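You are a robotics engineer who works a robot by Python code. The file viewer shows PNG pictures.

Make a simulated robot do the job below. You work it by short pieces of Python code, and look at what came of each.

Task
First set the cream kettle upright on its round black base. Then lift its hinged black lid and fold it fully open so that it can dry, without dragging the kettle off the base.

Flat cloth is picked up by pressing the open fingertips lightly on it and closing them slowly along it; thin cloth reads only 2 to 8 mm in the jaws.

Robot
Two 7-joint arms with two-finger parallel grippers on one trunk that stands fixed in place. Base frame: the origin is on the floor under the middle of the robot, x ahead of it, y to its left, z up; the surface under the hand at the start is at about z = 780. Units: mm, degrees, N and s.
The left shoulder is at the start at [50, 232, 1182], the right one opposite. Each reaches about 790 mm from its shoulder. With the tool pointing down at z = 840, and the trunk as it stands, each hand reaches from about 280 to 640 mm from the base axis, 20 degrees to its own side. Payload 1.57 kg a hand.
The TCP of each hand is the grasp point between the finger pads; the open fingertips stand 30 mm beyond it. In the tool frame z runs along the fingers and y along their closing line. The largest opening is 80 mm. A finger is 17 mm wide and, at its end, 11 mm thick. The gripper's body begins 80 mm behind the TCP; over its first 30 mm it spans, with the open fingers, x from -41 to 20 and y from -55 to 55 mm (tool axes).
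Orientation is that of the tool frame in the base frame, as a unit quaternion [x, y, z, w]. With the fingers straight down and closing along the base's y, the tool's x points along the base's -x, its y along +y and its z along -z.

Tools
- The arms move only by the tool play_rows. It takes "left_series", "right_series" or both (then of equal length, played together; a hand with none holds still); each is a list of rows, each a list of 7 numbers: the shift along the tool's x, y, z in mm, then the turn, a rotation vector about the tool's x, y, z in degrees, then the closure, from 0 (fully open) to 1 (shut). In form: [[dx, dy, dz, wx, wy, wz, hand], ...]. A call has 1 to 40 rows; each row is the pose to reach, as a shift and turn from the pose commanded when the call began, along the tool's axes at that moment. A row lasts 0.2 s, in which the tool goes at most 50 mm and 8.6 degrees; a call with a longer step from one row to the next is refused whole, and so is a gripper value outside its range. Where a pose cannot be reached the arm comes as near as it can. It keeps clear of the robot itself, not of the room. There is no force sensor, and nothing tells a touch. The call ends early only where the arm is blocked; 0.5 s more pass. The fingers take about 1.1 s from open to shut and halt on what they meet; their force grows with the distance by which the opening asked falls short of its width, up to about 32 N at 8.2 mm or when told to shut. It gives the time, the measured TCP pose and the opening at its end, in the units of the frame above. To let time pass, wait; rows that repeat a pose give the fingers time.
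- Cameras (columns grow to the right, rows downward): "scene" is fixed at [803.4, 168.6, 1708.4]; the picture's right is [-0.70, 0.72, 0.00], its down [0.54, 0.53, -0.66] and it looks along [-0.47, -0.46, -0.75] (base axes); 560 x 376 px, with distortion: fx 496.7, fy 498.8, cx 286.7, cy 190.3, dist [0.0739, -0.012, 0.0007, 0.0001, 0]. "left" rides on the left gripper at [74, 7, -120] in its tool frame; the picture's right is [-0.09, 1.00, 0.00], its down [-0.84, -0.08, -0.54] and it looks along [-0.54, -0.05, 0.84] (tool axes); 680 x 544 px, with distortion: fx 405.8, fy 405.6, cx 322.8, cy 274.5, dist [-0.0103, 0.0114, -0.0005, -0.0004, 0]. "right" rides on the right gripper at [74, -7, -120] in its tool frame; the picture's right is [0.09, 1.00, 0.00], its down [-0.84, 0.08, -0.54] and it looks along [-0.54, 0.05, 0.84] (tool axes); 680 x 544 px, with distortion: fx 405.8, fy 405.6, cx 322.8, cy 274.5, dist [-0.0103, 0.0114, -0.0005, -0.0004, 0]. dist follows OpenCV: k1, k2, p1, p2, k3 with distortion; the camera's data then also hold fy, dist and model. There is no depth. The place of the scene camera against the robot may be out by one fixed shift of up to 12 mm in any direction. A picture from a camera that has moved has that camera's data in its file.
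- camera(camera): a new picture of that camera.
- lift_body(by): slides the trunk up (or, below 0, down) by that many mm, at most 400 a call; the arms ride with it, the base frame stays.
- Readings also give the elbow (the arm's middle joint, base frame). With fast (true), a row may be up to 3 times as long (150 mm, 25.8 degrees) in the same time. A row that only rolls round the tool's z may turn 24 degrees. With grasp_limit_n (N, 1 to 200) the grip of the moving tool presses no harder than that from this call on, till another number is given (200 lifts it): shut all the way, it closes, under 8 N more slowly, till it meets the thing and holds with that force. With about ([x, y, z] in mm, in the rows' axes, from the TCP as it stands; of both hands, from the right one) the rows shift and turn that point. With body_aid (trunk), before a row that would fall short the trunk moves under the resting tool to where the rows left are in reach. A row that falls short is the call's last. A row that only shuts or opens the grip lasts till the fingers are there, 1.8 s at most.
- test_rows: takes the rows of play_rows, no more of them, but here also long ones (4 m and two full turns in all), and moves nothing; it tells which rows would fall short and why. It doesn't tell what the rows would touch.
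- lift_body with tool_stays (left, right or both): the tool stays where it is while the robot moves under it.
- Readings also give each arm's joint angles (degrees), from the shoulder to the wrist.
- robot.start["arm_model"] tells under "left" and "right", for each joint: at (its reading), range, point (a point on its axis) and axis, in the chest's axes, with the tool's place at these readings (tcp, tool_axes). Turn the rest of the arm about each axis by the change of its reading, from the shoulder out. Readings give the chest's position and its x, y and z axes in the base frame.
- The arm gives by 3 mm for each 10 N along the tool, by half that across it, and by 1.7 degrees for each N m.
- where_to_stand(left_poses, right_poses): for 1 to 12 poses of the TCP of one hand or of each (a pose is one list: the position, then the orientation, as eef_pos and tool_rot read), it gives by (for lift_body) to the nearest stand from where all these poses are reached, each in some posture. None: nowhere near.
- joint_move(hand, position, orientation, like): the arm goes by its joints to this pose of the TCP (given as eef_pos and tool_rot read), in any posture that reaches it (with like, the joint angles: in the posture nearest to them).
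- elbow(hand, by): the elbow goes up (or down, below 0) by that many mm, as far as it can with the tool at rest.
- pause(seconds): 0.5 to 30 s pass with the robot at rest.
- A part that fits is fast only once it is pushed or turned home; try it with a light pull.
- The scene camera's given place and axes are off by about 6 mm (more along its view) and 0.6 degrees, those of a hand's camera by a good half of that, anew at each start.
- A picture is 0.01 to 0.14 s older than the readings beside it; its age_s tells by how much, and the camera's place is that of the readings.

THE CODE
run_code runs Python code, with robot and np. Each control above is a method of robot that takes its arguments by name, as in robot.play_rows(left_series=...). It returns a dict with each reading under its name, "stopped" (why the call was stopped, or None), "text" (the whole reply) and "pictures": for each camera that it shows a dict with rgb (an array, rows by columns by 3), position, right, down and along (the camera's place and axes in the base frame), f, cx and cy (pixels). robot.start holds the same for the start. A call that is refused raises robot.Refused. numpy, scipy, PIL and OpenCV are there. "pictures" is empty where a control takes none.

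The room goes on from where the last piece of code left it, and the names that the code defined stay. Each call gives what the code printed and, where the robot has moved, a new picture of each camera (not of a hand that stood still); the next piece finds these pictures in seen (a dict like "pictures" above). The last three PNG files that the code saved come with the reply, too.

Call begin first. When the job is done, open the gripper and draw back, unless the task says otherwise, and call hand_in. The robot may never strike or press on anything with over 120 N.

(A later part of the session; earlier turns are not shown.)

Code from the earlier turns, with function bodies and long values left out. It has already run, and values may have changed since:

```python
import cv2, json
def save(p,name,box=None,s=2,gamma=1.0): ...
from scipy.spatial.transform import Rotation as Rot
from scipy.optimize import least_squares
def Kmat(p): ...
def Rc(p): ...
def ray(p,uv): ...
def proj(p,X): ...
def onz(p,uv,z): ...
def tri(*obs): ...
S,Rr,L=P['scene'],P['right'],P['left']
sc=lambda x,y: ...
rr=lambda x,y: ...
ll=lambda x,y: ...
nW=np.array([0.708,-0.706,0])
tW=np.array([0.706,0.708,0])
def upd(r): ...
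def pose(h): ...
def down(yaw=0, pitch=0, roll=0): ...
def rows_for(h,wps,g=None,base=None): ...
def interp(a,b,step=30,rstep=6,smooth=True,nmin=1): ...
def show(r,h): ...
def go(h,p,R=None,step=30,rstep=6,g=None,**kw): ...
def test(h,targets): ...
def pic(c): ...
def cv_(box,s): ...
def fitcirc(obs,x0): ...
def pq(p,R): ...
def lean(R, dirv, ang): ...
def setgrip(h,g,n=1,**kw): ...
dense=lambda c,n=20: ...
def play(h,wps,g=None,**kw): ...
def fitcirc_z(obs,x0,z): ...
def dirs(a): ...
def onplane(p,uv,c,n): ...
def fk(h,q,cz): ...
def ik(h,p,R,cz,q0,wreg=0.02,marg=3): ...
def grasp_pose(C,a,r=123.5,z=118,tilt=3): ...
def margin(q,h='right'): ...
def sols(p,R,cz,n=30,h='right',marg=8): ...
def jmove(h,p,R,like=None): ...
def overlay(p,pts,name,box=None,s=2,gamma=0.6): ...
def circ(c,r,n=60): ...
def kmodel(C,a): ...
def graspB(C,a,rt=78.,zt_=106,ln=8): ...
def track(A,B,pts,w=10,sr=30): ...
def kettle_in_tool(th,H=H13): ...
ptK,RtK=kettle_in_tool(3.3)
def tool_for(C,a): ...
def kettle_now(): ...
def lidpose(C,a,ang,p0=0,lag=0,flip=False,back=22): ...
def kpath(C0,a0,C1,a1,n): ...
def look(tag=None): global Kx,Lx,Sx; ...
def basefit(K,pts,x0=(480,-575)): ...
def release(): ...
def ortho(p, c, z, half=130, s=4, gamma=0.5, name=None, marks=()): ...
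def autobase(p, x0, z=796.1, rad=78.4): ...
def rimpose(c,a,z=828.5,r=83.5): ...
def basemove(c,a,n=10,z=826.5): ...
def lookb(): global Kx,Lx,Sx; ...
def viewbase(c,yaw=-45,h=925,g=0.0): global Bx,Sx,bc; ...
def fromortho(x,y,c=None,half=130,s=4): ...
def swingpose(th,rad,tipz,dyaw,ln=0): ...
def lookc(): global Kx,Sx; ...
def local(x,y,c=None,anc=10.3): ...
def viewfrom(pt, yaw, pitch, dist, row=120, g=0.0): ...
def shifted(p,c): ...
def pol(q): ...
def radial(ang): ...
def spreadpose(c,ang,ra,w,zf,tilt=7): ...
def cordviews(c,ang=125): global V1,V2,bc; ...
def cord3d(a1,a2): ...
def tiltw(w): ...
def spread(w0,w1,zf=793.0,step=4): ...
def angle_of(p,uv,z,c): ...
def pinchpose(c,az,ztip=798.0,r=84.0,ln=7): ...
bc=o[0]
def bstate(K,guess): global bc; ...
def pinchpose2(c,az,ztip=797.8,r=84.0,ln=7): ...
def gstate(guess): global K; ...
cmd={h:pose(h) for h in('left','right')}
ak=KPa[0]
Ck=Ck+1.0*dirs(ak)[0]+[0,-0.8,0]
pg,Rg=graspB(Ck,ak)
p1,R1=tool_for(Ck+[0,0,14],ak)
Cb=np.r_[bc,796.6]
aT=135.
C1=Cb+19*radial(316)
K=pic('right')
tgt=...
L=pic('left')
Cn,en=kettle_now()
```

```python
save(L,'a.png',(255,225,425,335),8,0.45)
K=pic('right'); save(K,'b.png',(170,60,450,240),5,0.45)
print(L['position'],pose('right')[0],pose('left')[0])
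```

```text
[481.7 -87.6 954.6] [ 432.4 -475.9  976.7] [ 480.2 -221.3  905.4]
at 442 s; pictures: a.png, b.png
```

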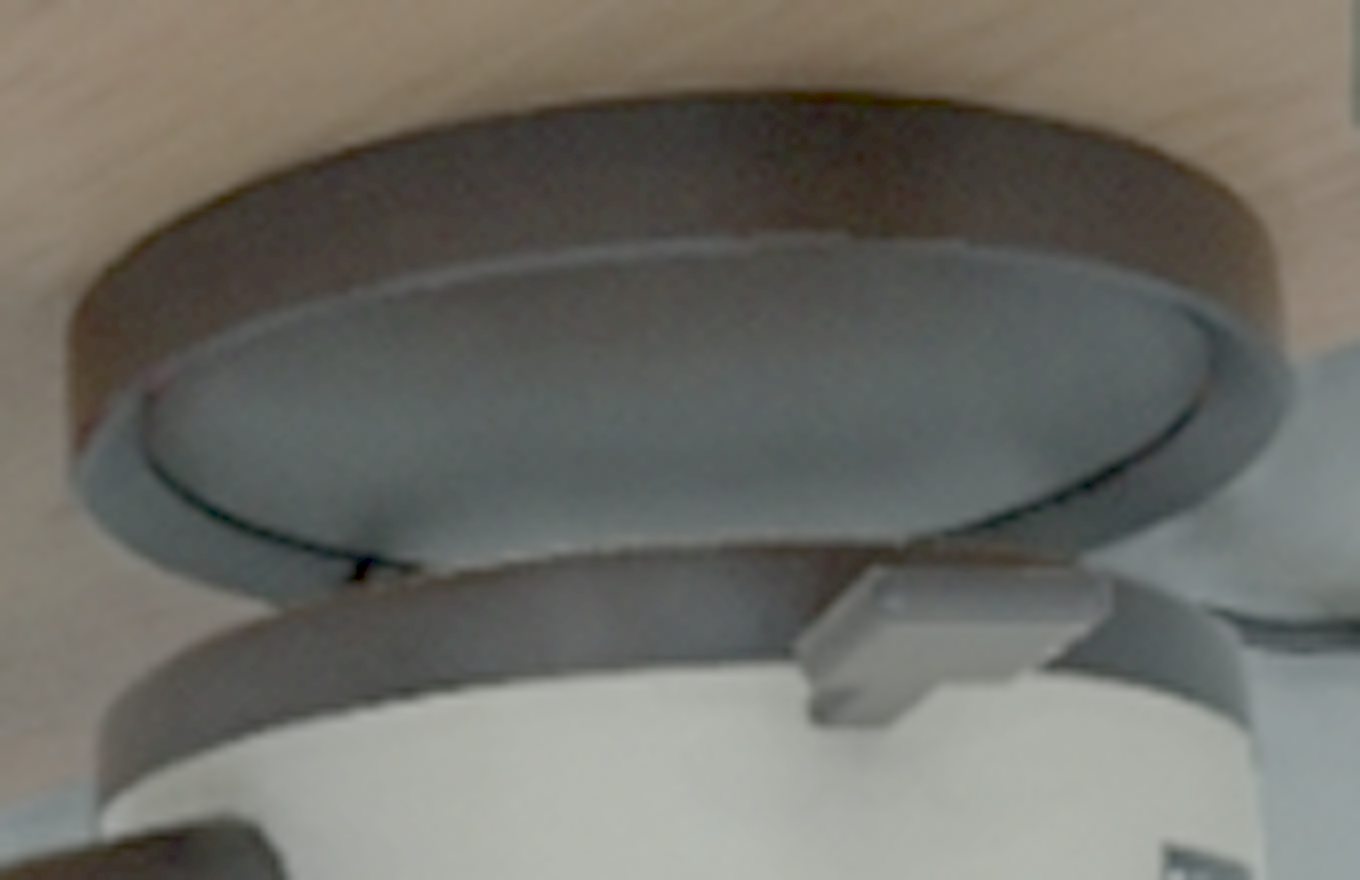

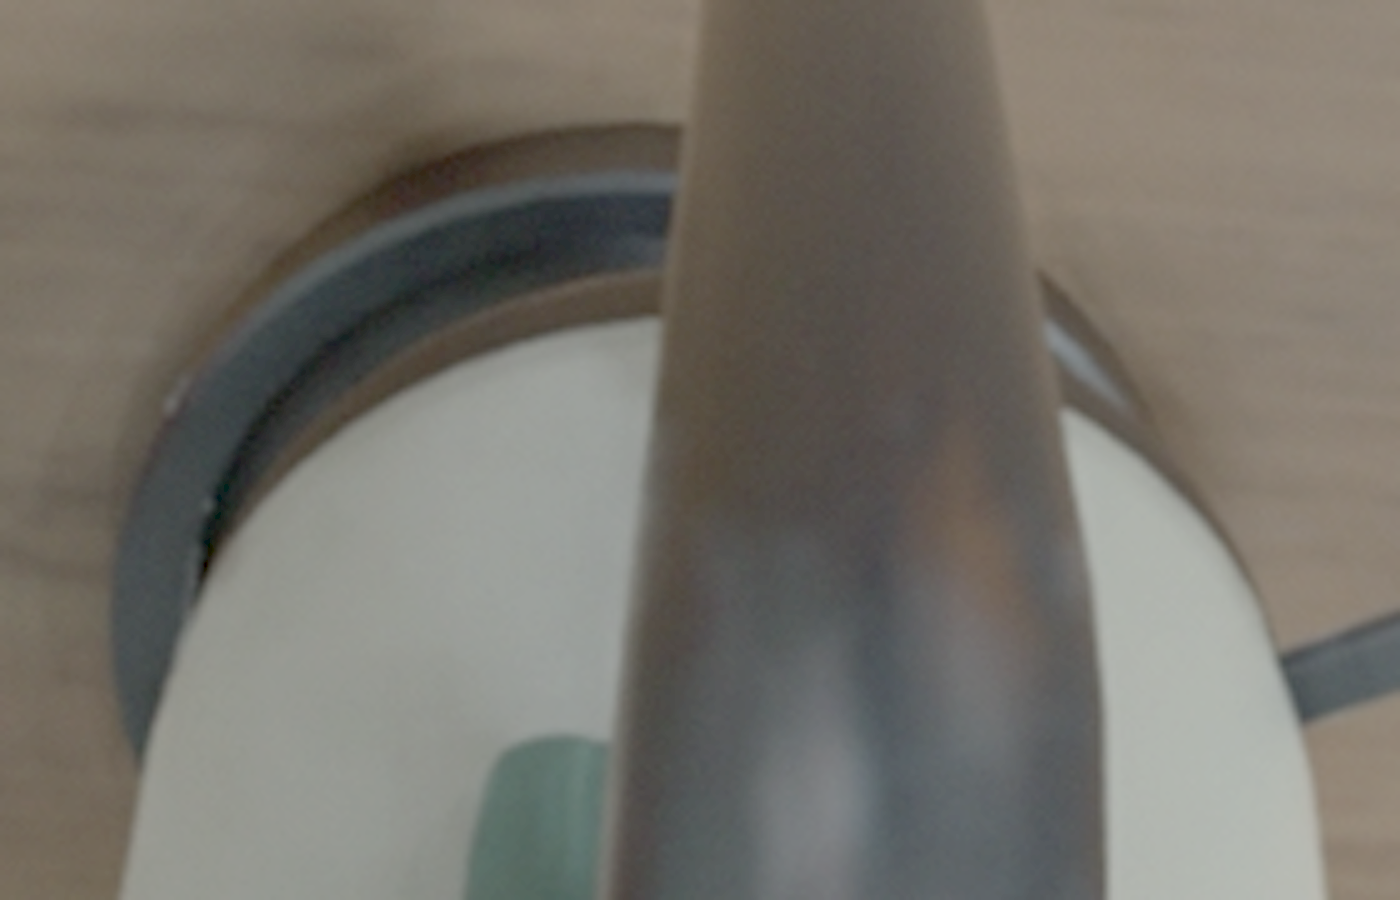

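```python
gl=cv_((255,225),8); gr=cv_((170,60),5)
LP={'bb':[(75,325),(130,252),(240,187),(400,135),(600,101),(780,90),(950,101),(1100,135),(1200,180),(1262,240)],
'bt':[(80,465),(130,385),(250,320),(400,277),(600,245),(800,234),(980,244),(1130,272),(1230,315),(1290,385),(1230,487),(1120,545),(130,545),(250,602)],
'gr':[(145,430),(200,505),(300,551),(1000,522),(1130,462),(1205,385)],
'kt':[(102,812),(170,770),(300,722),(500,682),(700,663),(1100,675),(1200,700),(1250,732)],
'kb':[(110,730),(190,650),(330,597),(500,563),(750,541),(900,543),(1130,573),(1230,622)]}
RP={'bb':[(680,126),(560,128),(440,160),(330,215),(1060,290),(1130,380)],
'bt':[(670,172),(560,172),(440,205),(330,255),(240,335),(170,425),(120,545),(113,650)],
'kb':[(655,270),(560,282),(450,325),(340,390),(260,475),(215,550),(1080,378),(1150,440)],
'kt':[(655,316),(560,325),(450,362),(350,420),(270,490),(1070,410),(1150,462),(1210,525)]}
def cdist(P,C3,q):
    uv=proj(P,C3); a=uv[:-1]; b=uv[1:]; d=b-a; q=np.array(q)
    t=np.clip(((q-a)*d).sum(1)/(d*d).sum(1),0,1); f=a+t[:,None]*d; k=np.linalg.norm(f-q,axis=1).argmin()
    return (d[k,0]*(q-f[k])[1]-d[k,1]*(q-f[k])[0])/np.linalg.norm(d[k])
TH=np.radians(np.arange(0,361,3))
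def c3(c,r,tx=0,ty=0):
    x=r*np.cos(TH);y=r*np.sin(TH); return np.array(c)+np.c_[x,y,tx*x+ty*y]
Cn,en=kettle_now()
def res(x):
    bx,by,Rb,Rt,zt,kx,ky,kz,rf,rb,hb,tx,ty,lx,ly,lz=x
    Cs={'bb':c3([bx,by,780.5],Rb),'bt':c3([bx,by,zt],Rt),'gr':c3([bx,by,796.1],78.4),'kb':c3([kx,ky,kz],rf,tx,ty),'kt':c3([kx-tx*hb,ky-ty*hb,kz+hb],rb,tx,ty)}
    o=[cdist(L,Cs[k]+[lx,ly,lz],gl(*q)) for k in LP for q in LP[k]]+[cdist(K,Cs[k],gr(*q)) for k in RP for q in RP[k]]
    return np.r_[o,lx/10,ly/10,lz/10,tx*20,ty*20]
s=least_squares(res,[*bc,89,89,804.3,*Cn,76,78,16,0,0,0,0,0],loss='soft_l1',f_scale=0.5)
print(dict(zip('bx,by,Rb,Rt,zt,kx,ky,kz,rf,rb,hb,tx,ty,lx,ly,lz'.split(','),np.round(s.x,3).tolist())),np.std(s.fun))
print(np.round(np.sqrt(np.diag(np.linalg.inv(s.jac.T@s.jac)))*0.3,2))
print(Cn,bc)
```

```text
{'bx': 492.715, 'by': -553.469, 'Rb': 89.196, 'Rt': 89.726, 'zt': 800.485, 'kx': 488.391, 'ky': -533.7, 'kz': 843.259, 'rf': 78.471, 'rb': 79.447, 'hb': 14.704, 'tx': -0.009, 'ty': -0.014, 'lx': 1.316, 'ly': 2.665, 'lz': 4.902} 0.5016492870663597
[0.2 0.2 0.2 0.2 0.2 0.3 0.2 0.4 0.3 0.3 0.2 0.  0.  0.2 0.9 0.4]
[ 489.5 -532.6  840.1] [ 490.7 -551.8]
at 442 s; pictures: none, as the robot has not moved
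```

```python
be=np.array([493.5,-552.5,0.])
def ktool(d,lead,zc,tau,a=135.):
    e=radial(lead); C=be-d*e+[0,0,zc]
    T=Rot.from_rotvec(np.radians(tau)*np.cross([0,0,1.],e))
    R=T*Rot.from_euler('z',a,degrees=True)*RtK.inv(); return C-R.apply(ptK),R
def kseq(s0,s1,n):
    s0=np.array(s0,float); s1=np.array(s1,float); return [ktool(*(s0+(s1-s0)*(0.4*s+0.6*(3*s*s-2*s**3)))) for s in np.linspace(0,1,n+1)[1:]]
# check tilt sign: leading edge must go down
p_,R_=ktool(20,145,810,3); Rk=R_*RtK; C_=p_+R_.apply(ptK); T_=Rk*Rot.from_euler('z',-135,degrees=True); print(C_,C_+T_.apply(78*radial(145)))
Kref=pic('right')
def lever(Kx):
    g0=cv2.cvtColor(Kref['rgb'],cv2.COLOR_RGB2GRAY).astype(np.float32); g1=cv2.cvtColor(Kx['rgb'],cv2.COLOR_RGB2GRAY).astype(np.float32)
    out=[]
    for (x0,y0,x1,y1) in ((448,148,516,208),(300,22,380,70)):
        m=cv2.matchTemplate(g1[max(0,y0-20):y1+20,x0-20:x1+20],g0[y0:y1,x0:x1],cv2.TM_CCOEFF_NORMED); m=cv2.resize(m,None,fx=5,fy=5,interpolation=cv2.INTER_CUBIC)
        k=np.unravel_index(m.argmax(),m.shape); out.append((round((k[1]-2)/5-20,1),round((k[0]-2)/5-20,1),round(float(m.max()),2)))
    return out
def klook():
    global K,L,S
    K=pic('right'); L=pic('left'); S=pic('scene'); Cn,en=kettle_now(); d=Cn-be
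    print('kettle t %.1f n %.1f z %.1f'%(d@tW,d@nW,Cn[2]),en,'lever/handle shift',lever(K))
    save(L['rgb'][::-1,::-1],'a.png',(680-435,544-330,680-245,544-220),7,0.45); save(K,'b.png',(170,60,450,240),4.5,0.45); save(S,'c.png',(70,170,220,270),8,0.45)
st=(20,145,814,3.0)
play('right',interp(cmd['right'],ktool(20,145,828,3.0),4,0.7)+kseq((20,145,828,3.0),st,6))
klook()
```

```text
[ 496.9 -532.8  810. ] [ 483.5 -609.5  805.9]
t 445.6 stopped None right pos [440.2, -481.7, 953.0] w 23.8 elbow [134.7, -514.5, 1227.6] J [73.9, 76.4, -87.6, 90.6, 78.6, -70.3, 62.3]
   err [1.7 1.3 0.4] [ 0.2  0.1 -0.1] chest [0.4, -0.2, 1251.1]
kettle t 18.7 n -11.6 z 814.1 [134.9  -0.5   3.2] lever/handle shift [(np.float64(0.2), np.float64(-0.2), 0.99), (np.float64(0.2), np.float64(-0.2), 1.0)]
at 446 s; pictures: scene, right, a.png, b.png, c.png
```

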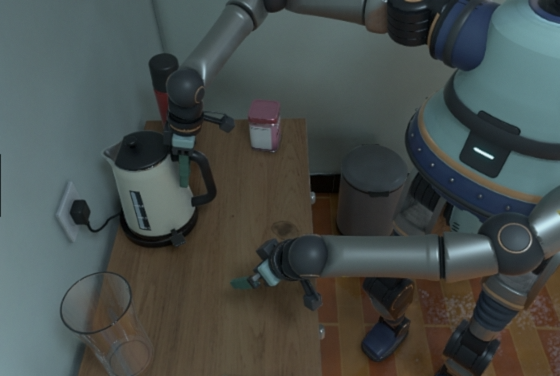

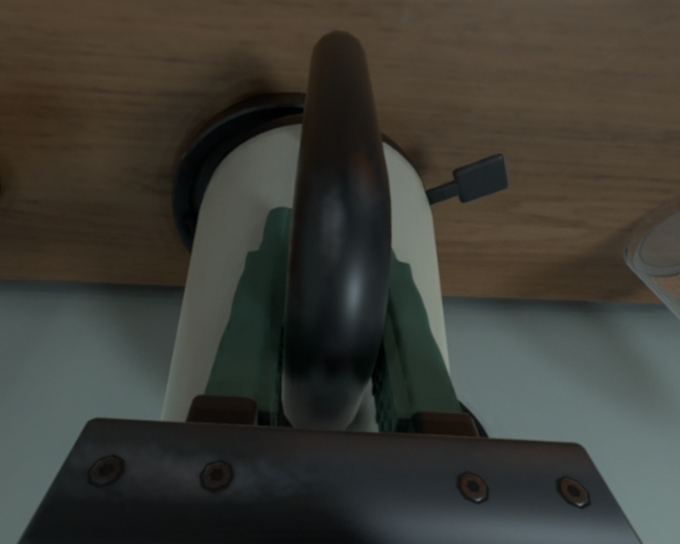

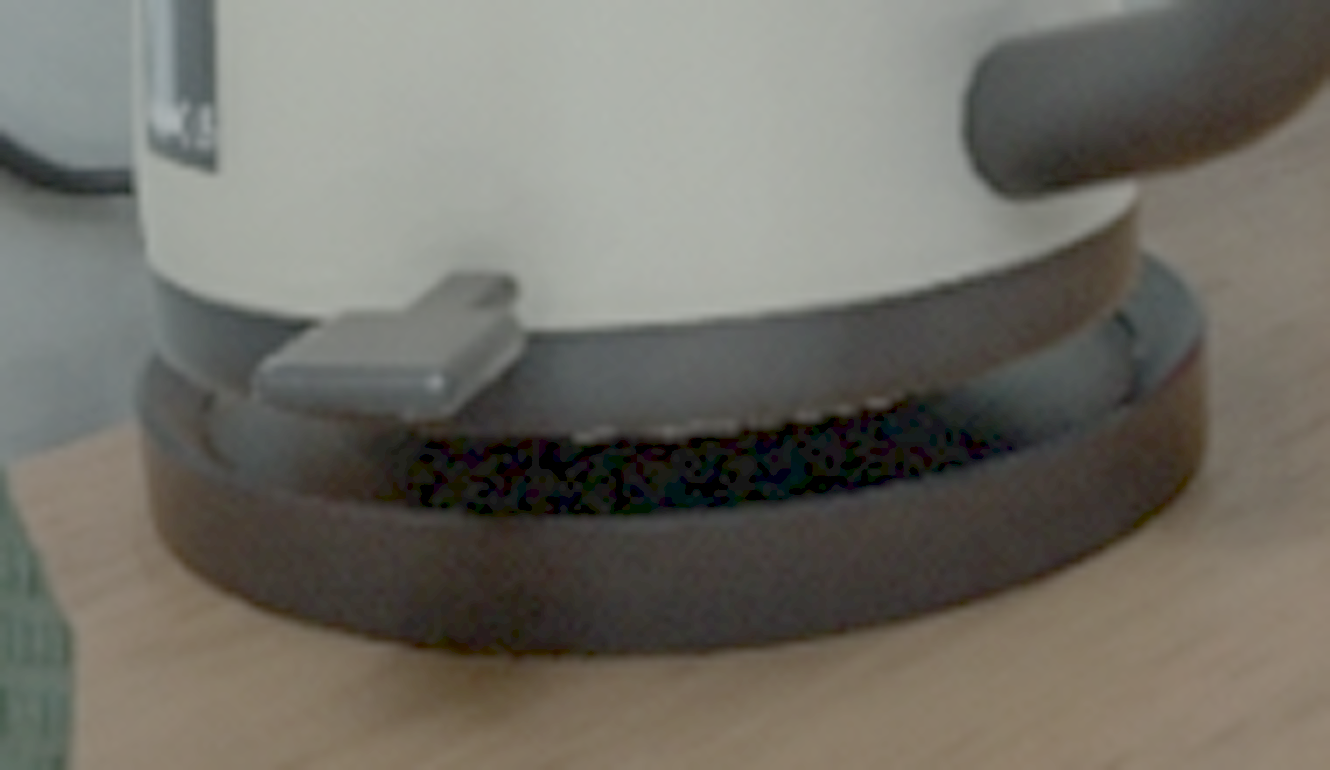

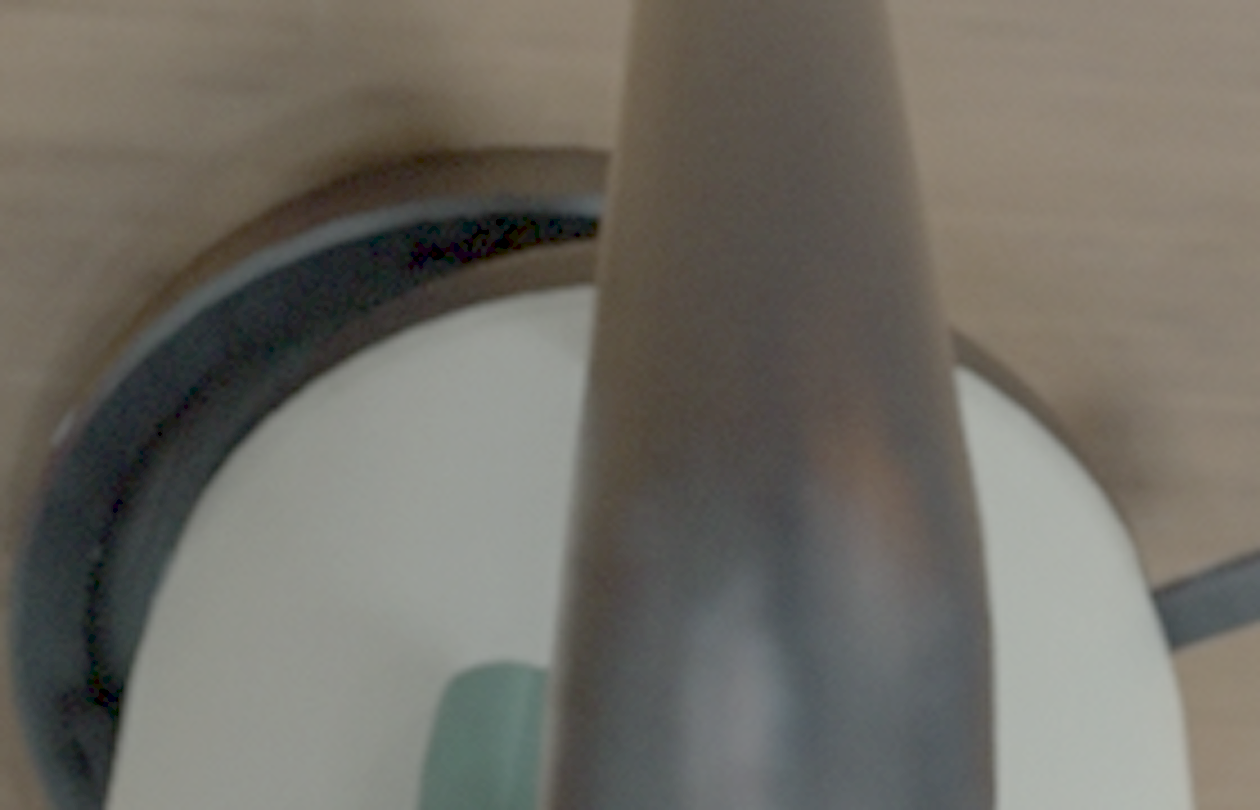

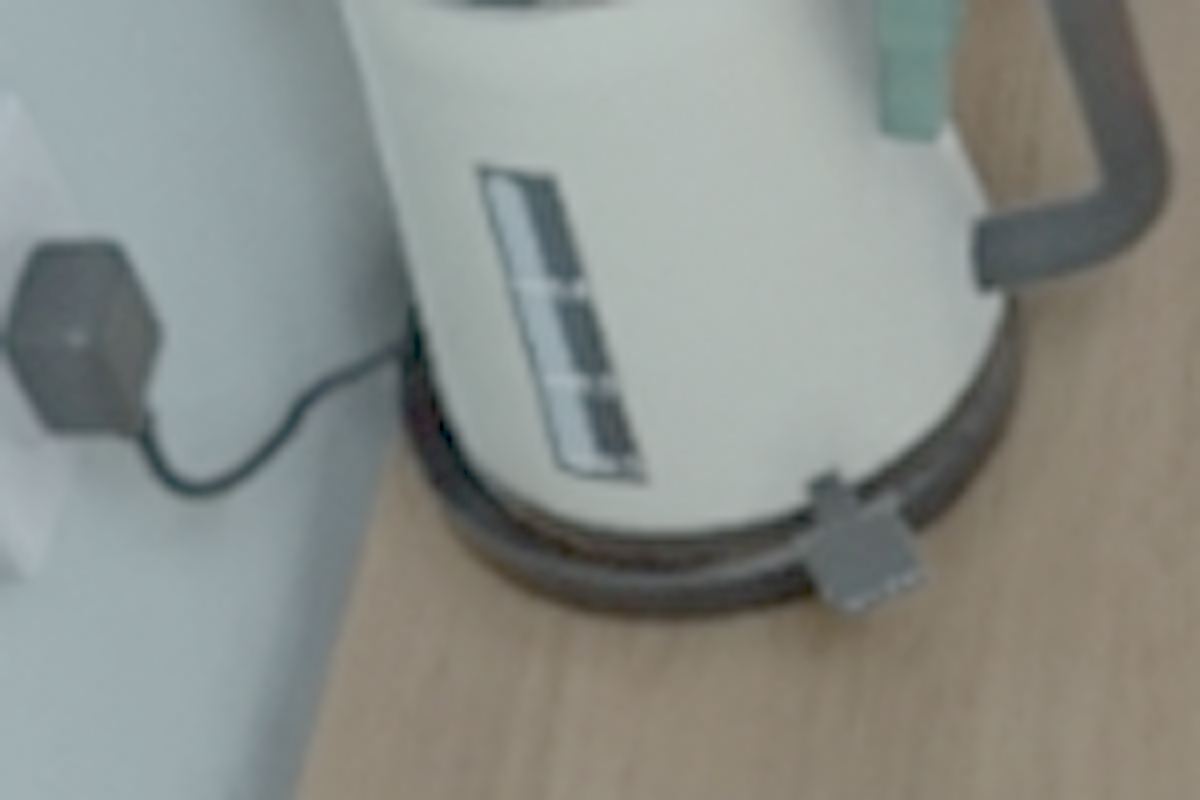

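```python
for zc in (811,808,806,804,802.5):
    s1=(20,145,zc,3.0); play('right',kseq(st,s1,2)); st=s1
    lv=lever(pic('right')); print(zc,kettle_now()[0],lv)
    if max(abs(lv[0][0]),abs(lv[0][1]))>1.0: break
klook()
```

```text
t 446.4 stopped None right pos [440.3, -483.5, 948.8] w 23.8 elbow [134.8, -514.4, 1226.1] J [73.4, 76.2, -87.8, 90.3, 78.4, -69.6, 62.2]
   err [ 1.8 -0.5 -0.8] [ 0.3  0.2 -0.1] chest [0.4, -0.2, 1251.1]
811 [ 498.3 -532.8  809.8] [(np.float64(0.2), np.float64(-0.2), 0.99), (np.float64(0.2), np.float64(-0.4), 0.99)]
t 447.1 stopped None right pos [438.3, -483.2, 946.8] w 23.8 elbow [132.5, -514.1, 1227.1] J [73.2, 76.3, -87.8, 90.3, 78.4, -69.3, 62.3]
   err [-0.2 -0.2  0.2] [ 0.3  0.2 -0.1] chest [0.4, -0.3, 1251.1]
808 [ 496.3 -532.5  807.8] [(np.float64(0.2), np.float64(-0.2), 0.99), (np.float64(0.2), np.float64(-0.4), 0.99)]
t 447.7 stopped None right pos [438.5, -482.7, 944.7] w 23.8 elbow [138.8, -511.7, 1224.8] J [72.8, 76.3, -87.9, 90.2, 78.3, -68.9, 62.3]
   err [0.  0.3 0.1] [ 0.3  0.2 -0.1] chest [0.4, -0.2, 1251.1]
806 [ 496.5 -532.   805.7] [(np.float64(0.2), np.float64(-0.2), 0.99), (np.float64(0.2), np.float64(-0.4), 0.99)]
t 448.6 stopped None right pos [438.4, -484.2, 944.3] w 23.8 elbow [138.8, -511.7, 1224.8] J [72.8, 76.1, -87.9, 89.9, 78.3, -68.8, 62.2]
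   err [-0.1 -1.2  1.7] [ 0.3  0.2 -0. ] chest [0.3, -0.2, 1251.1]
804 [ 496.5 -533.4  805.3] [(np.float64(0.2), np.float64(-0.2), 0.99), (np.float64(0.2), np.float64(-0.4), 0.99)]
t 449.3 stopped None right pos [437.9, -484.4, 940.9] w 23.8 elbow [138.3, -512.3, 1224.0] J [72.5, 76.0, -88.0, 89.8, 78.2, -68.5, 62.2]
   err [-0.6 -1.4 -0.2] [ 0.3  0.2 -0. ] chest [0.4, -0.2, 1251.0]
802.5 [ 496.  -533.6  801.9] [(np.float64(0.2), np.float64(-0.2), 0.99), (np.float64(0.0), np.float64(-0.4), 0.99)]
kettle t 15.1 n -11.6 z 801.9 [135.   -0.3   3.2] lever/handle shift [(np.float64(0.2), np.float64(-0.2), 0.99), (np.float64(0.0), np.float64(-0.4), 0.99)]
at 449 s; pictures: scene, right, a.png, b.png, c.png
```

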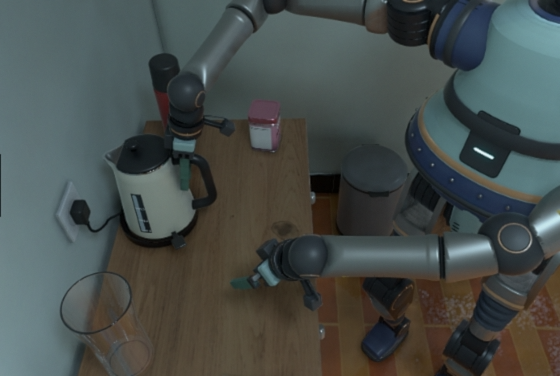

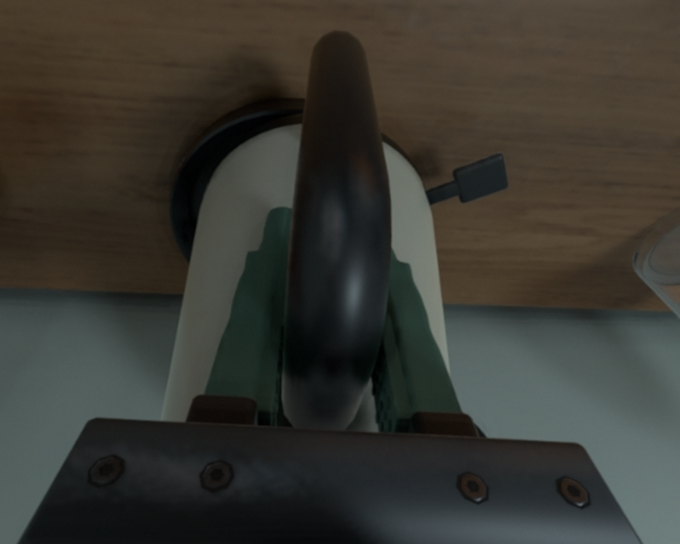

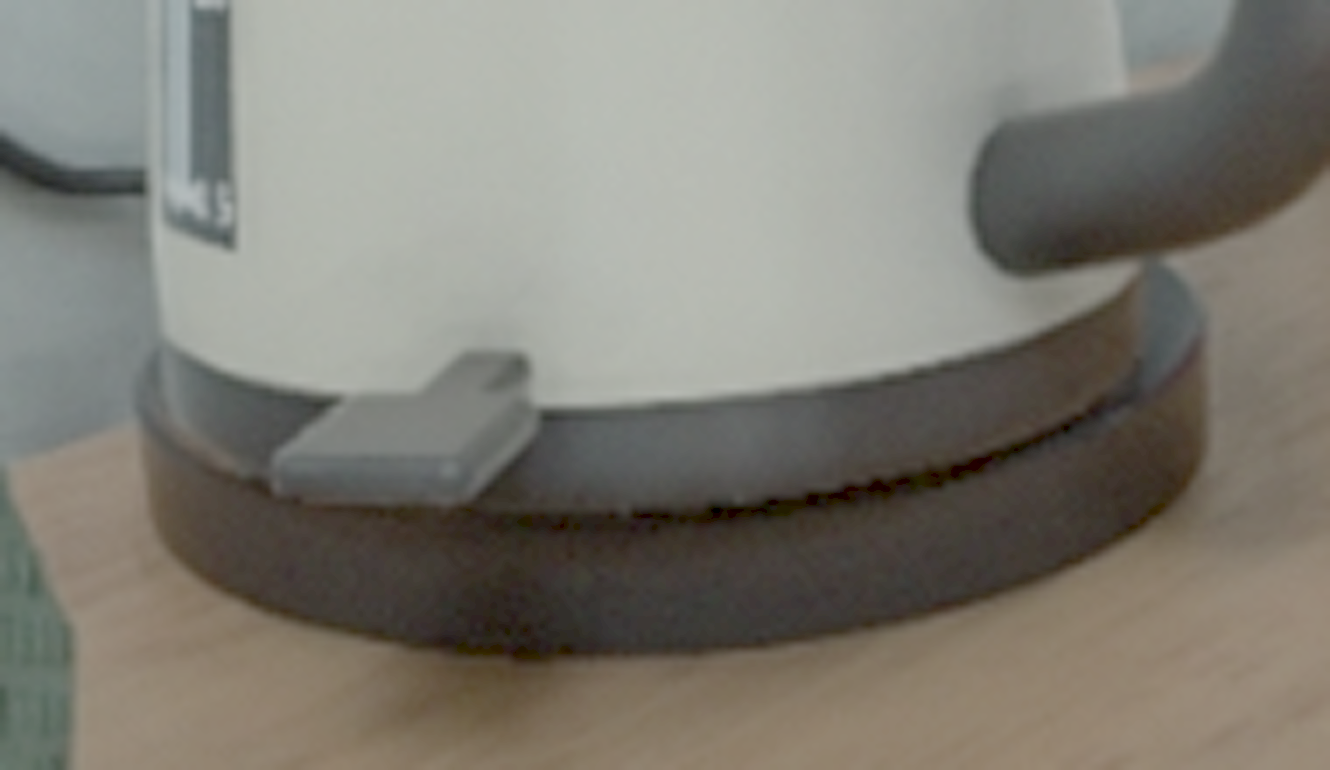

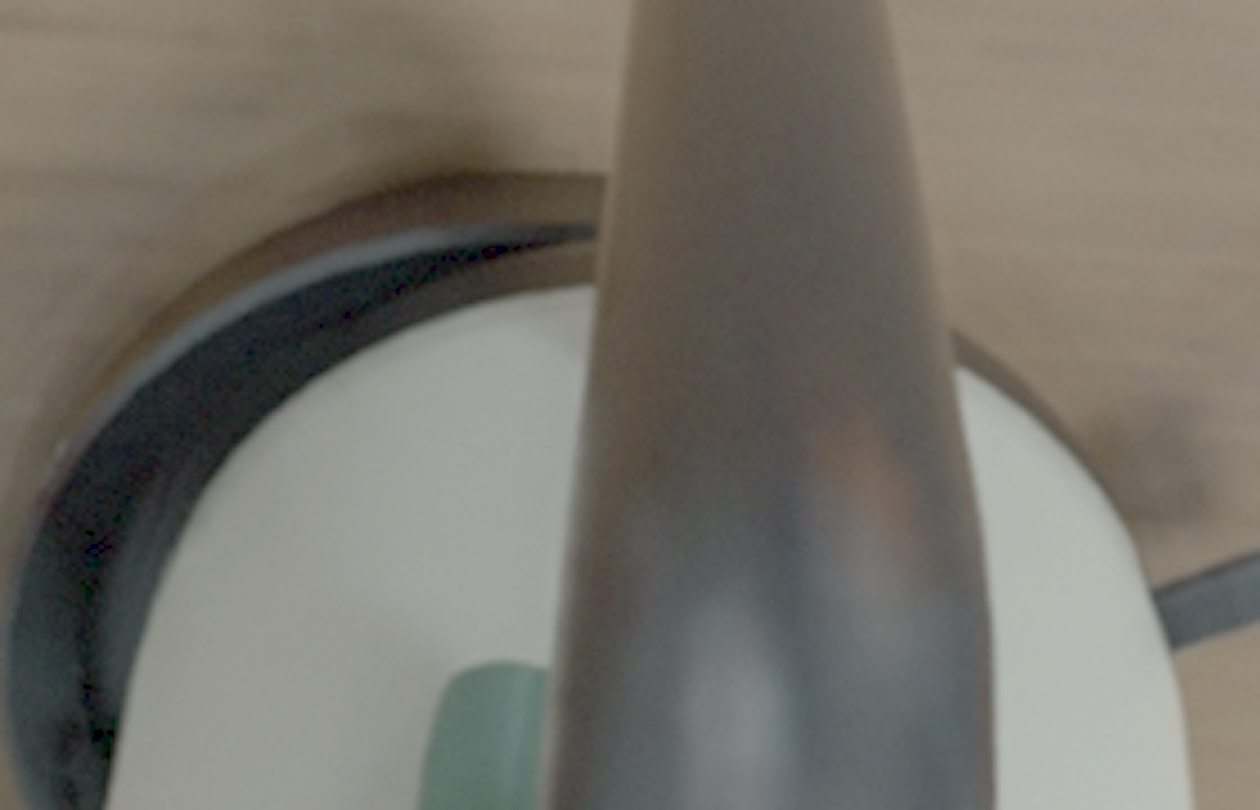

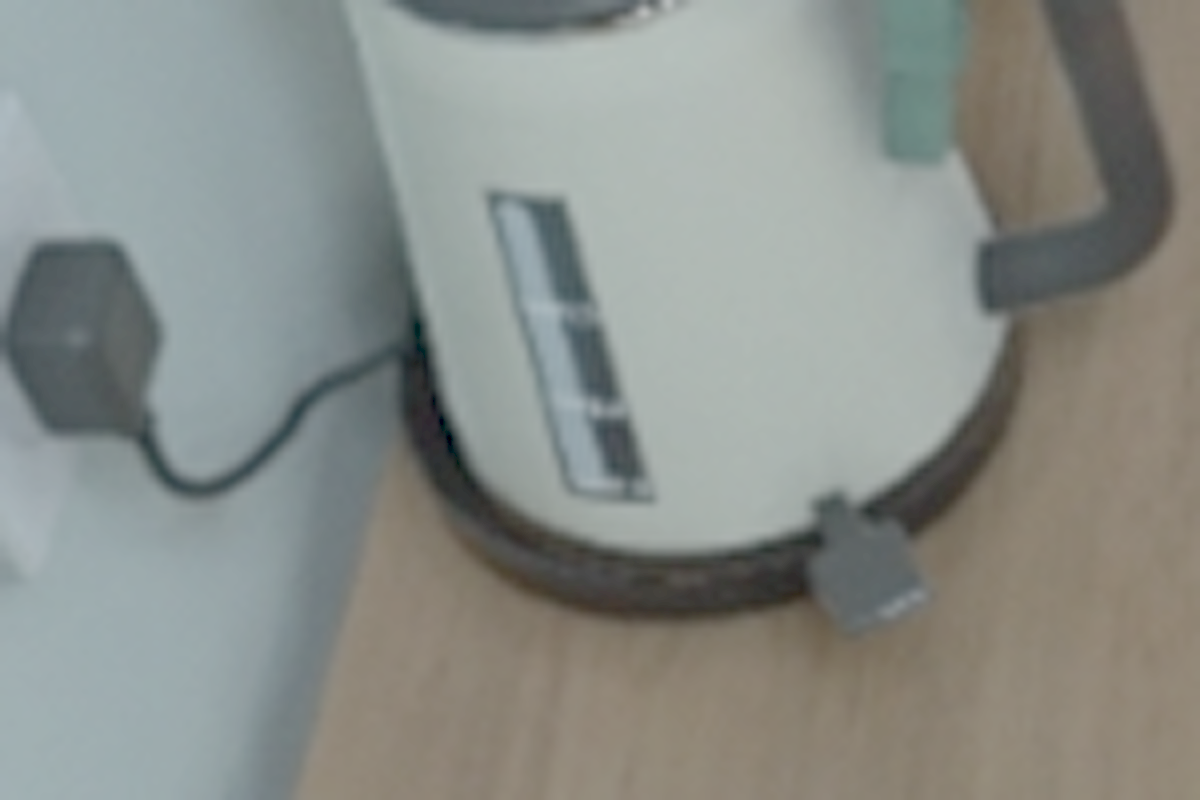

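```python
Lref=L; Sref=S
def tm(P0,P1,box,m=14):
    g0=np.sqrt(cv2.cvtColor(P0['rgb'],cv2.COLOR_RGB2GRAY).astype(np.float32)); g1=np.sqrt(cv2.cvtColor(P1['rgb'],cv2.COLOR_RGB2GRAY).astype(np.float32))
    x0,y0,x1,y1=box; M=cv2.matchTemplate(g1[y0-m:y1+m,x0-m:x1+m],g0[y0:y1,x0:x1],cv2.TM_CCOEFF_NORMED); M=cv2.resize(M,None,fx=7,fy=7,interpolation=cv2.INTER_CUBIC)
    k=np.unravel_index(M.argmax(),M.shape); return round(float((k[1]-3)/7-m),1),round(float((k[0]-3)/7-m),1),round(float(M.max()),2)
def edgepts(P,c,r,z,angs,span=7,sign=1):
    g=cv2.GaussianBlur(np.sqrt(P['rgb'].astype(np.float32).mean(2)),(0,0),0.6); out=[]
    for a in angs:
        e=radial(a); rs=np.arange(-span,span+.01,0.2); W=np.array([c[0],c[1],z])+(r+rs)[:,None]*e; uv=proj(P,W).astype(np.float32)
        v=cv2.remap(g,uv[None,:,0],uv[None,:,1],cv2.INTER_LINEAR)[0]; d=sign*(v[10:]-v[:-10]); out.append(W[d.argmax()+5,:2])
    return np.array(out)
def basefrom(P,c,angs,r=89.2,span=8):
    for sp in (span,4):
        E=edgepts(P,c,r,780.5,angs,sp); c=least_squares(lambda x:np.linalg.norm(E-x,axis=1)-r,c[:2],loss='cauchy',f_scale=0.7).x
    return c
ANG_L=np.arange(245,390,5); ANG_S=np.arange(-70,60,5)
bL0=basefrom(Lref,[494,-551],ANG_L); bS0=basefrom(Sref,[494,-551],ANG_S,span=12); print(bL0,bS0)
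def bshift():
    dl=np.r_[basefrom(L,bL0,ANG_L,span=12)-bL0,0]; ds=np.r_[basefrom(S,bS0,ANG_S,span=12)-bS0,0]
    print('base moved (left cam) t %.1f n %.1f  (scene) t %.1f n %.1f'%(dl@tW,dl@nW,ds@tW,ds@nW)); return dl,ds
for s1 in ((13,146,802.5,3.0),(7,150,802.5,3.0)):
    play('right',kseq(st,s1,4)); st=s1; klook(); bshift()
```

```text
[ 494.9 -557. ] [ 489.3 -555.6]
t 450.4 stopped None right pos [437.6, -490.8, 941.3] w 23.8 elbow [133.6, -516.2, 1224.6] J [72.2, 76.4, -87.9, 88.9, 78.7, -68.0, 60.8]
   err [ 0.2 -0.9  0.2] [0.2 0.1 0. ] chest [0.4, -0.3, 1251.1]
kettle t 10.5 n -7.0 z 802.4 [135.   -0.5   3.2] lever/handle shift [(np.float64(0.2), np.float64(-0.2), 0.99), (np.float64(0.2), np.float64(-0.4), 1.0)]
base moved (left cam) t 0.3 n 0.1  (scene) t 0.2 n -0.2
t 451.5 stopped None right pos [435.0, -496.9, 942.3] w 23.8 elbow [130.2, -514.2, 1224.1] J [72.1, 76.9, -87.7, 88.3, 79.2, -67.9, 59.7]
   err [-1.2 -1.1  1.5] [0.3 0.4 0. ] chest [0.4, -0.2, 1251.1]
kettle t 4.2 n -4.8 z 803.3 [135.   -0.3   3.2] lever/handle shift [(np.float64(0.2), np.float64(-0.2), 0.99), (np.float64(0.2), np.float64(-0.4), 1.0)]
base moved (left cam) t 0.1 n 0.1  (scene) t 0.2 n -0.4
at 452 s; pictures: scene, right, a.png, b.png, c.png
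```

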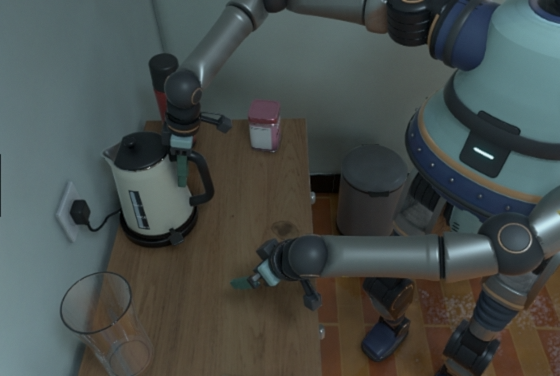

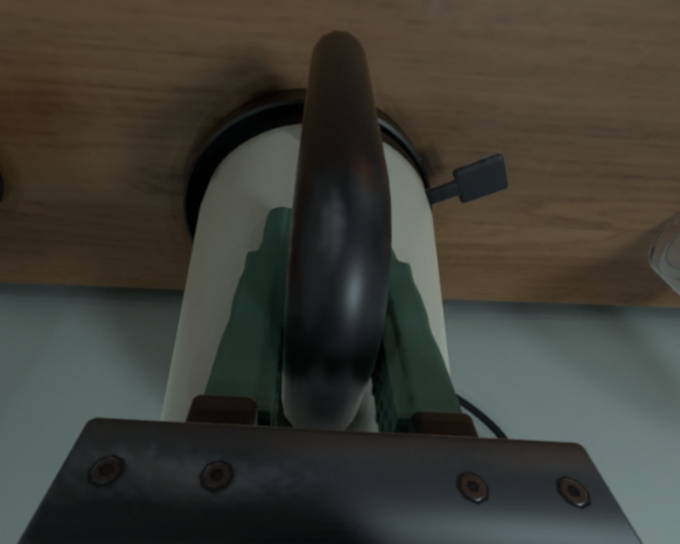

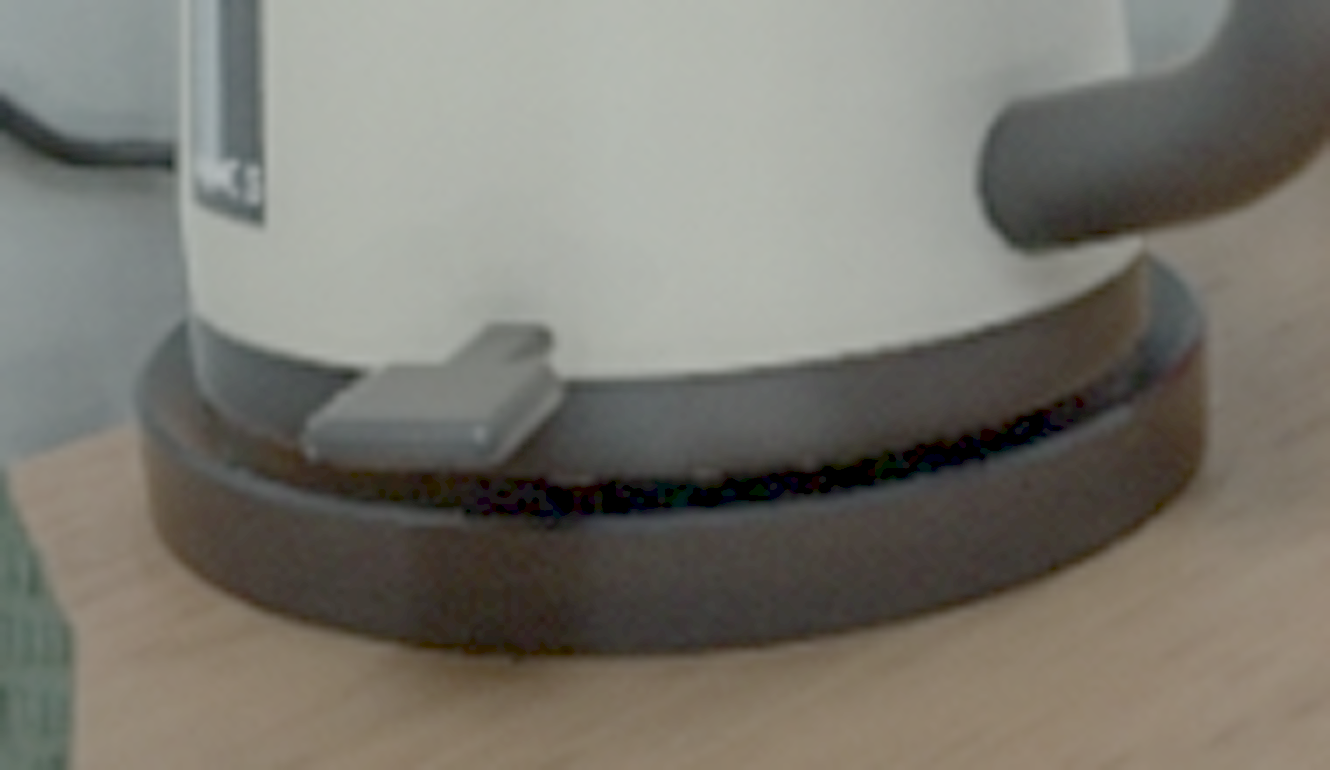

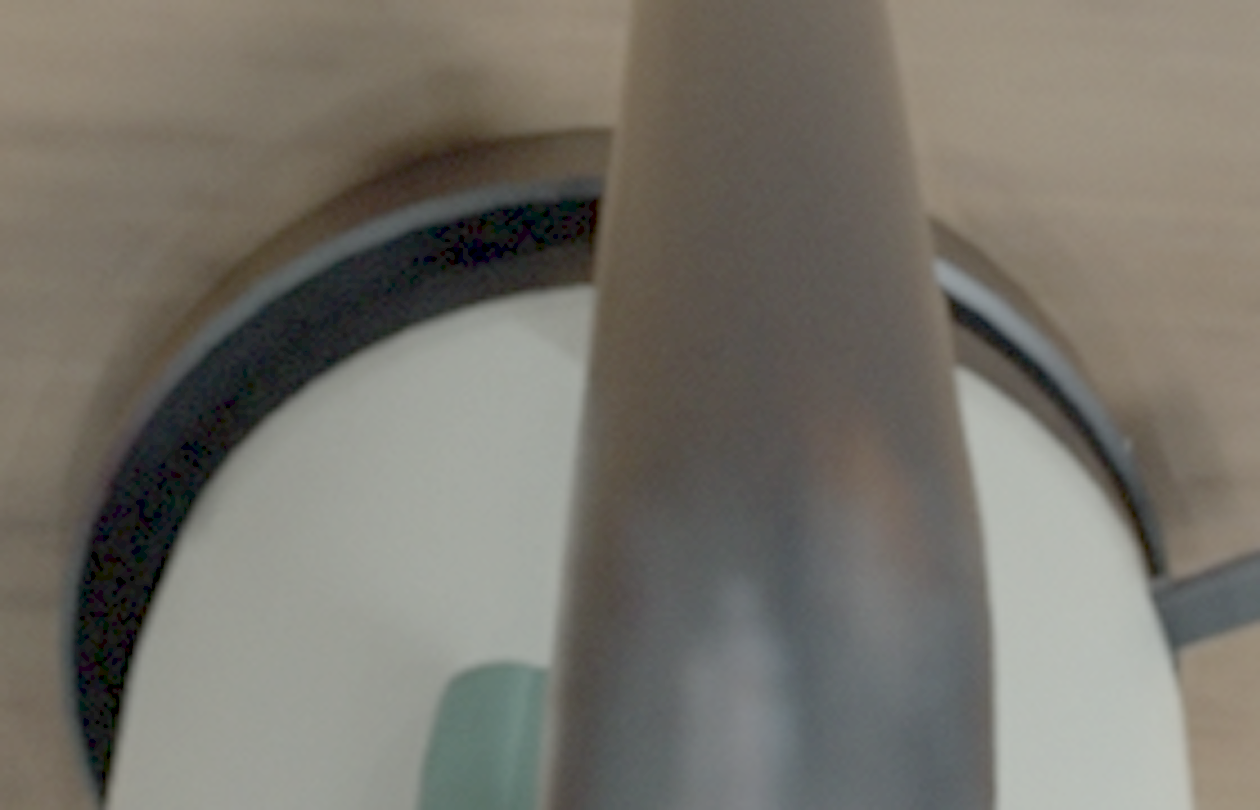

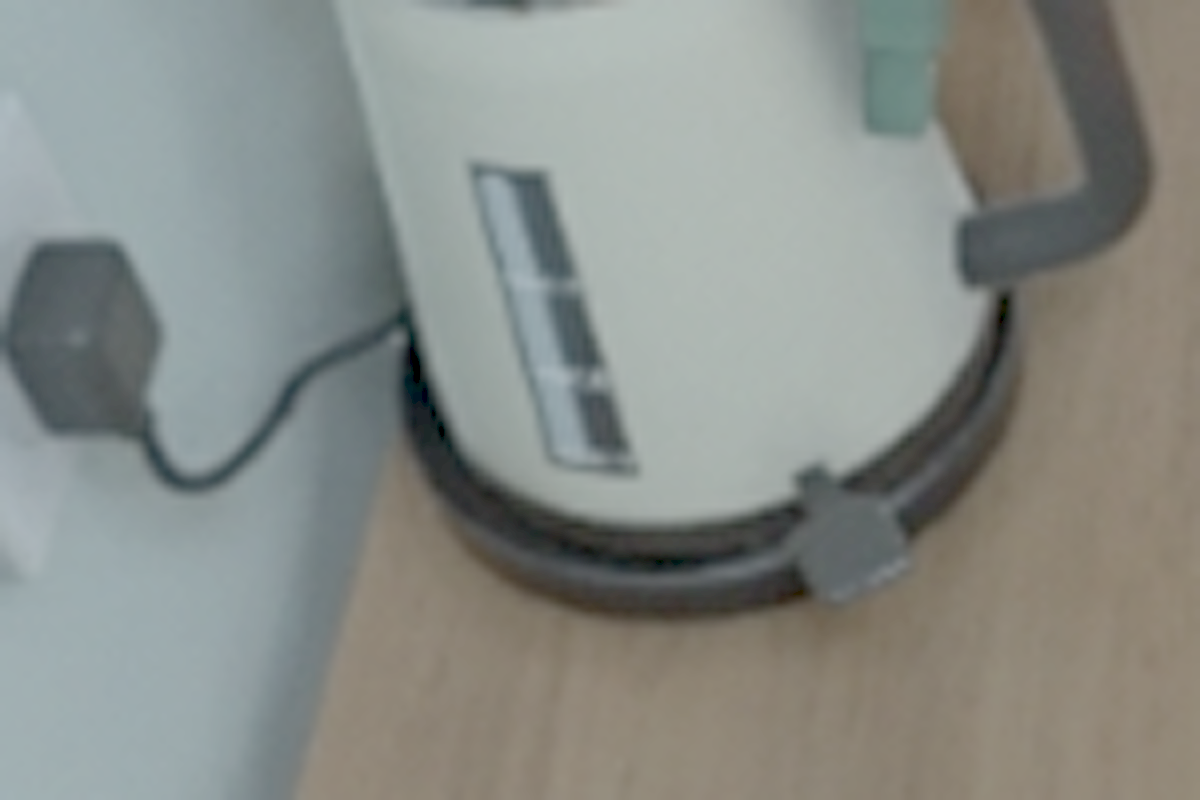

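```python
for s1 in ((5,150,801,2.6),(2.5,152,800.6,2.4),(0,155,800.6,2.4),(-2.5,155,800.6,2.4)):
    play('right',kseq(st,s1,3)); st=s1; klook(); dl,ds=bshift()
    if np.linalg.norm(dl)>1.3: break
```

```text
t 452.6 stopped None right pos [435.2, -496.1, 939.4] w 23.8 elbow [131.9, -512.9, 1225.5] J [71.9, 76.7, -87.9, 88.7, 78.1, -67.8, 60.4]
   err [-0.7  0.7  0.3] [ 0.   0.1 -0. ] chest [0.3, -0.2, 1251.1]
kettle t 4.0 n -3.7 z 801.2 [135.   -0.5   2.5] lever/handle shift [(np.float64(0.2), np.float64(-0.2), 0.98), (np.float64(0.2), np.float64(-0.4), 0.99)]
base moved (left cam) t -0.1 n -0.1  (scene) t -0.1 n 0.2
t 453.5 stopped None right pos [435.1, -498.4, 939.6] w 23.8 elbow [130.4, -513.8, 1226.7] J [71.7, 77.0, -87.9, 88.5, 78.2, -67.4, 60.0]
   err [-0.2  0.3  1.1] [0.2 0.2 0.1] chest [0.3, -0.2, 1251.1]
kettle t 2.4 n -2.2 z 801.4 [135.1  -0.5   2.5] lever/handle shift [(np.float64(0.2), np.float64(-0.2), 0.98), (np.float64(0.2), np.float64(-0.4), 0.99)]
base moved (left cam) t -0.1 n 0.1  (scene) t -0.3 n 0.3
t 454.4 stopped None right pos [433.7, -498.3, 939.7] w 23.8 elbow [131.8, -515.1, 1226.8] J [71.7, 77.1, -87.9, 88.4, 78.4, -67.3, 59.7]
   err [-0.6  2.7  1.4] [0.2 0.3 0.1] chest [0.4, -0.2, 1251.1]
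kettle t 1.5 n -3.2 z 801.5 [135.1  -0.5   2.5] lever/handle shift [(np.float64(0.2), np.float64(-0.2), 0.98), (np.float64(0.2), np.float64(-0.4), 0.99)]
base moved (left cam) t -0.0 n 0.2  (scene) t -0.1 n 0.1
t 455.2 stopped None right pos [433.6, -500.9, 939.6] w 23.8 elbow [130.3, -513.6, 1224.0] J [71.6, 77.5, -87.8, 88.3, 78.6, -67.0, 59.0]
   err [0.2 2.4 1.3] [0.5 0.2 0.2] chest [0.3, -0.1, 1251.1]
kettle t 0.3 n -1.7 z 801.3 [135.2  -0.6   2.7] lever/handle shift [(np.float64(0.2), np.float64(-0.2), 0.98), (np.float64(0.0), np.float64(-0.4), 0.99)]
base moved (left cam) t -0.3 n -0.1  (scene) t -0.1 n -0.1
at 455 s; pictures: scene, right, a.png, b.png, c.png
```

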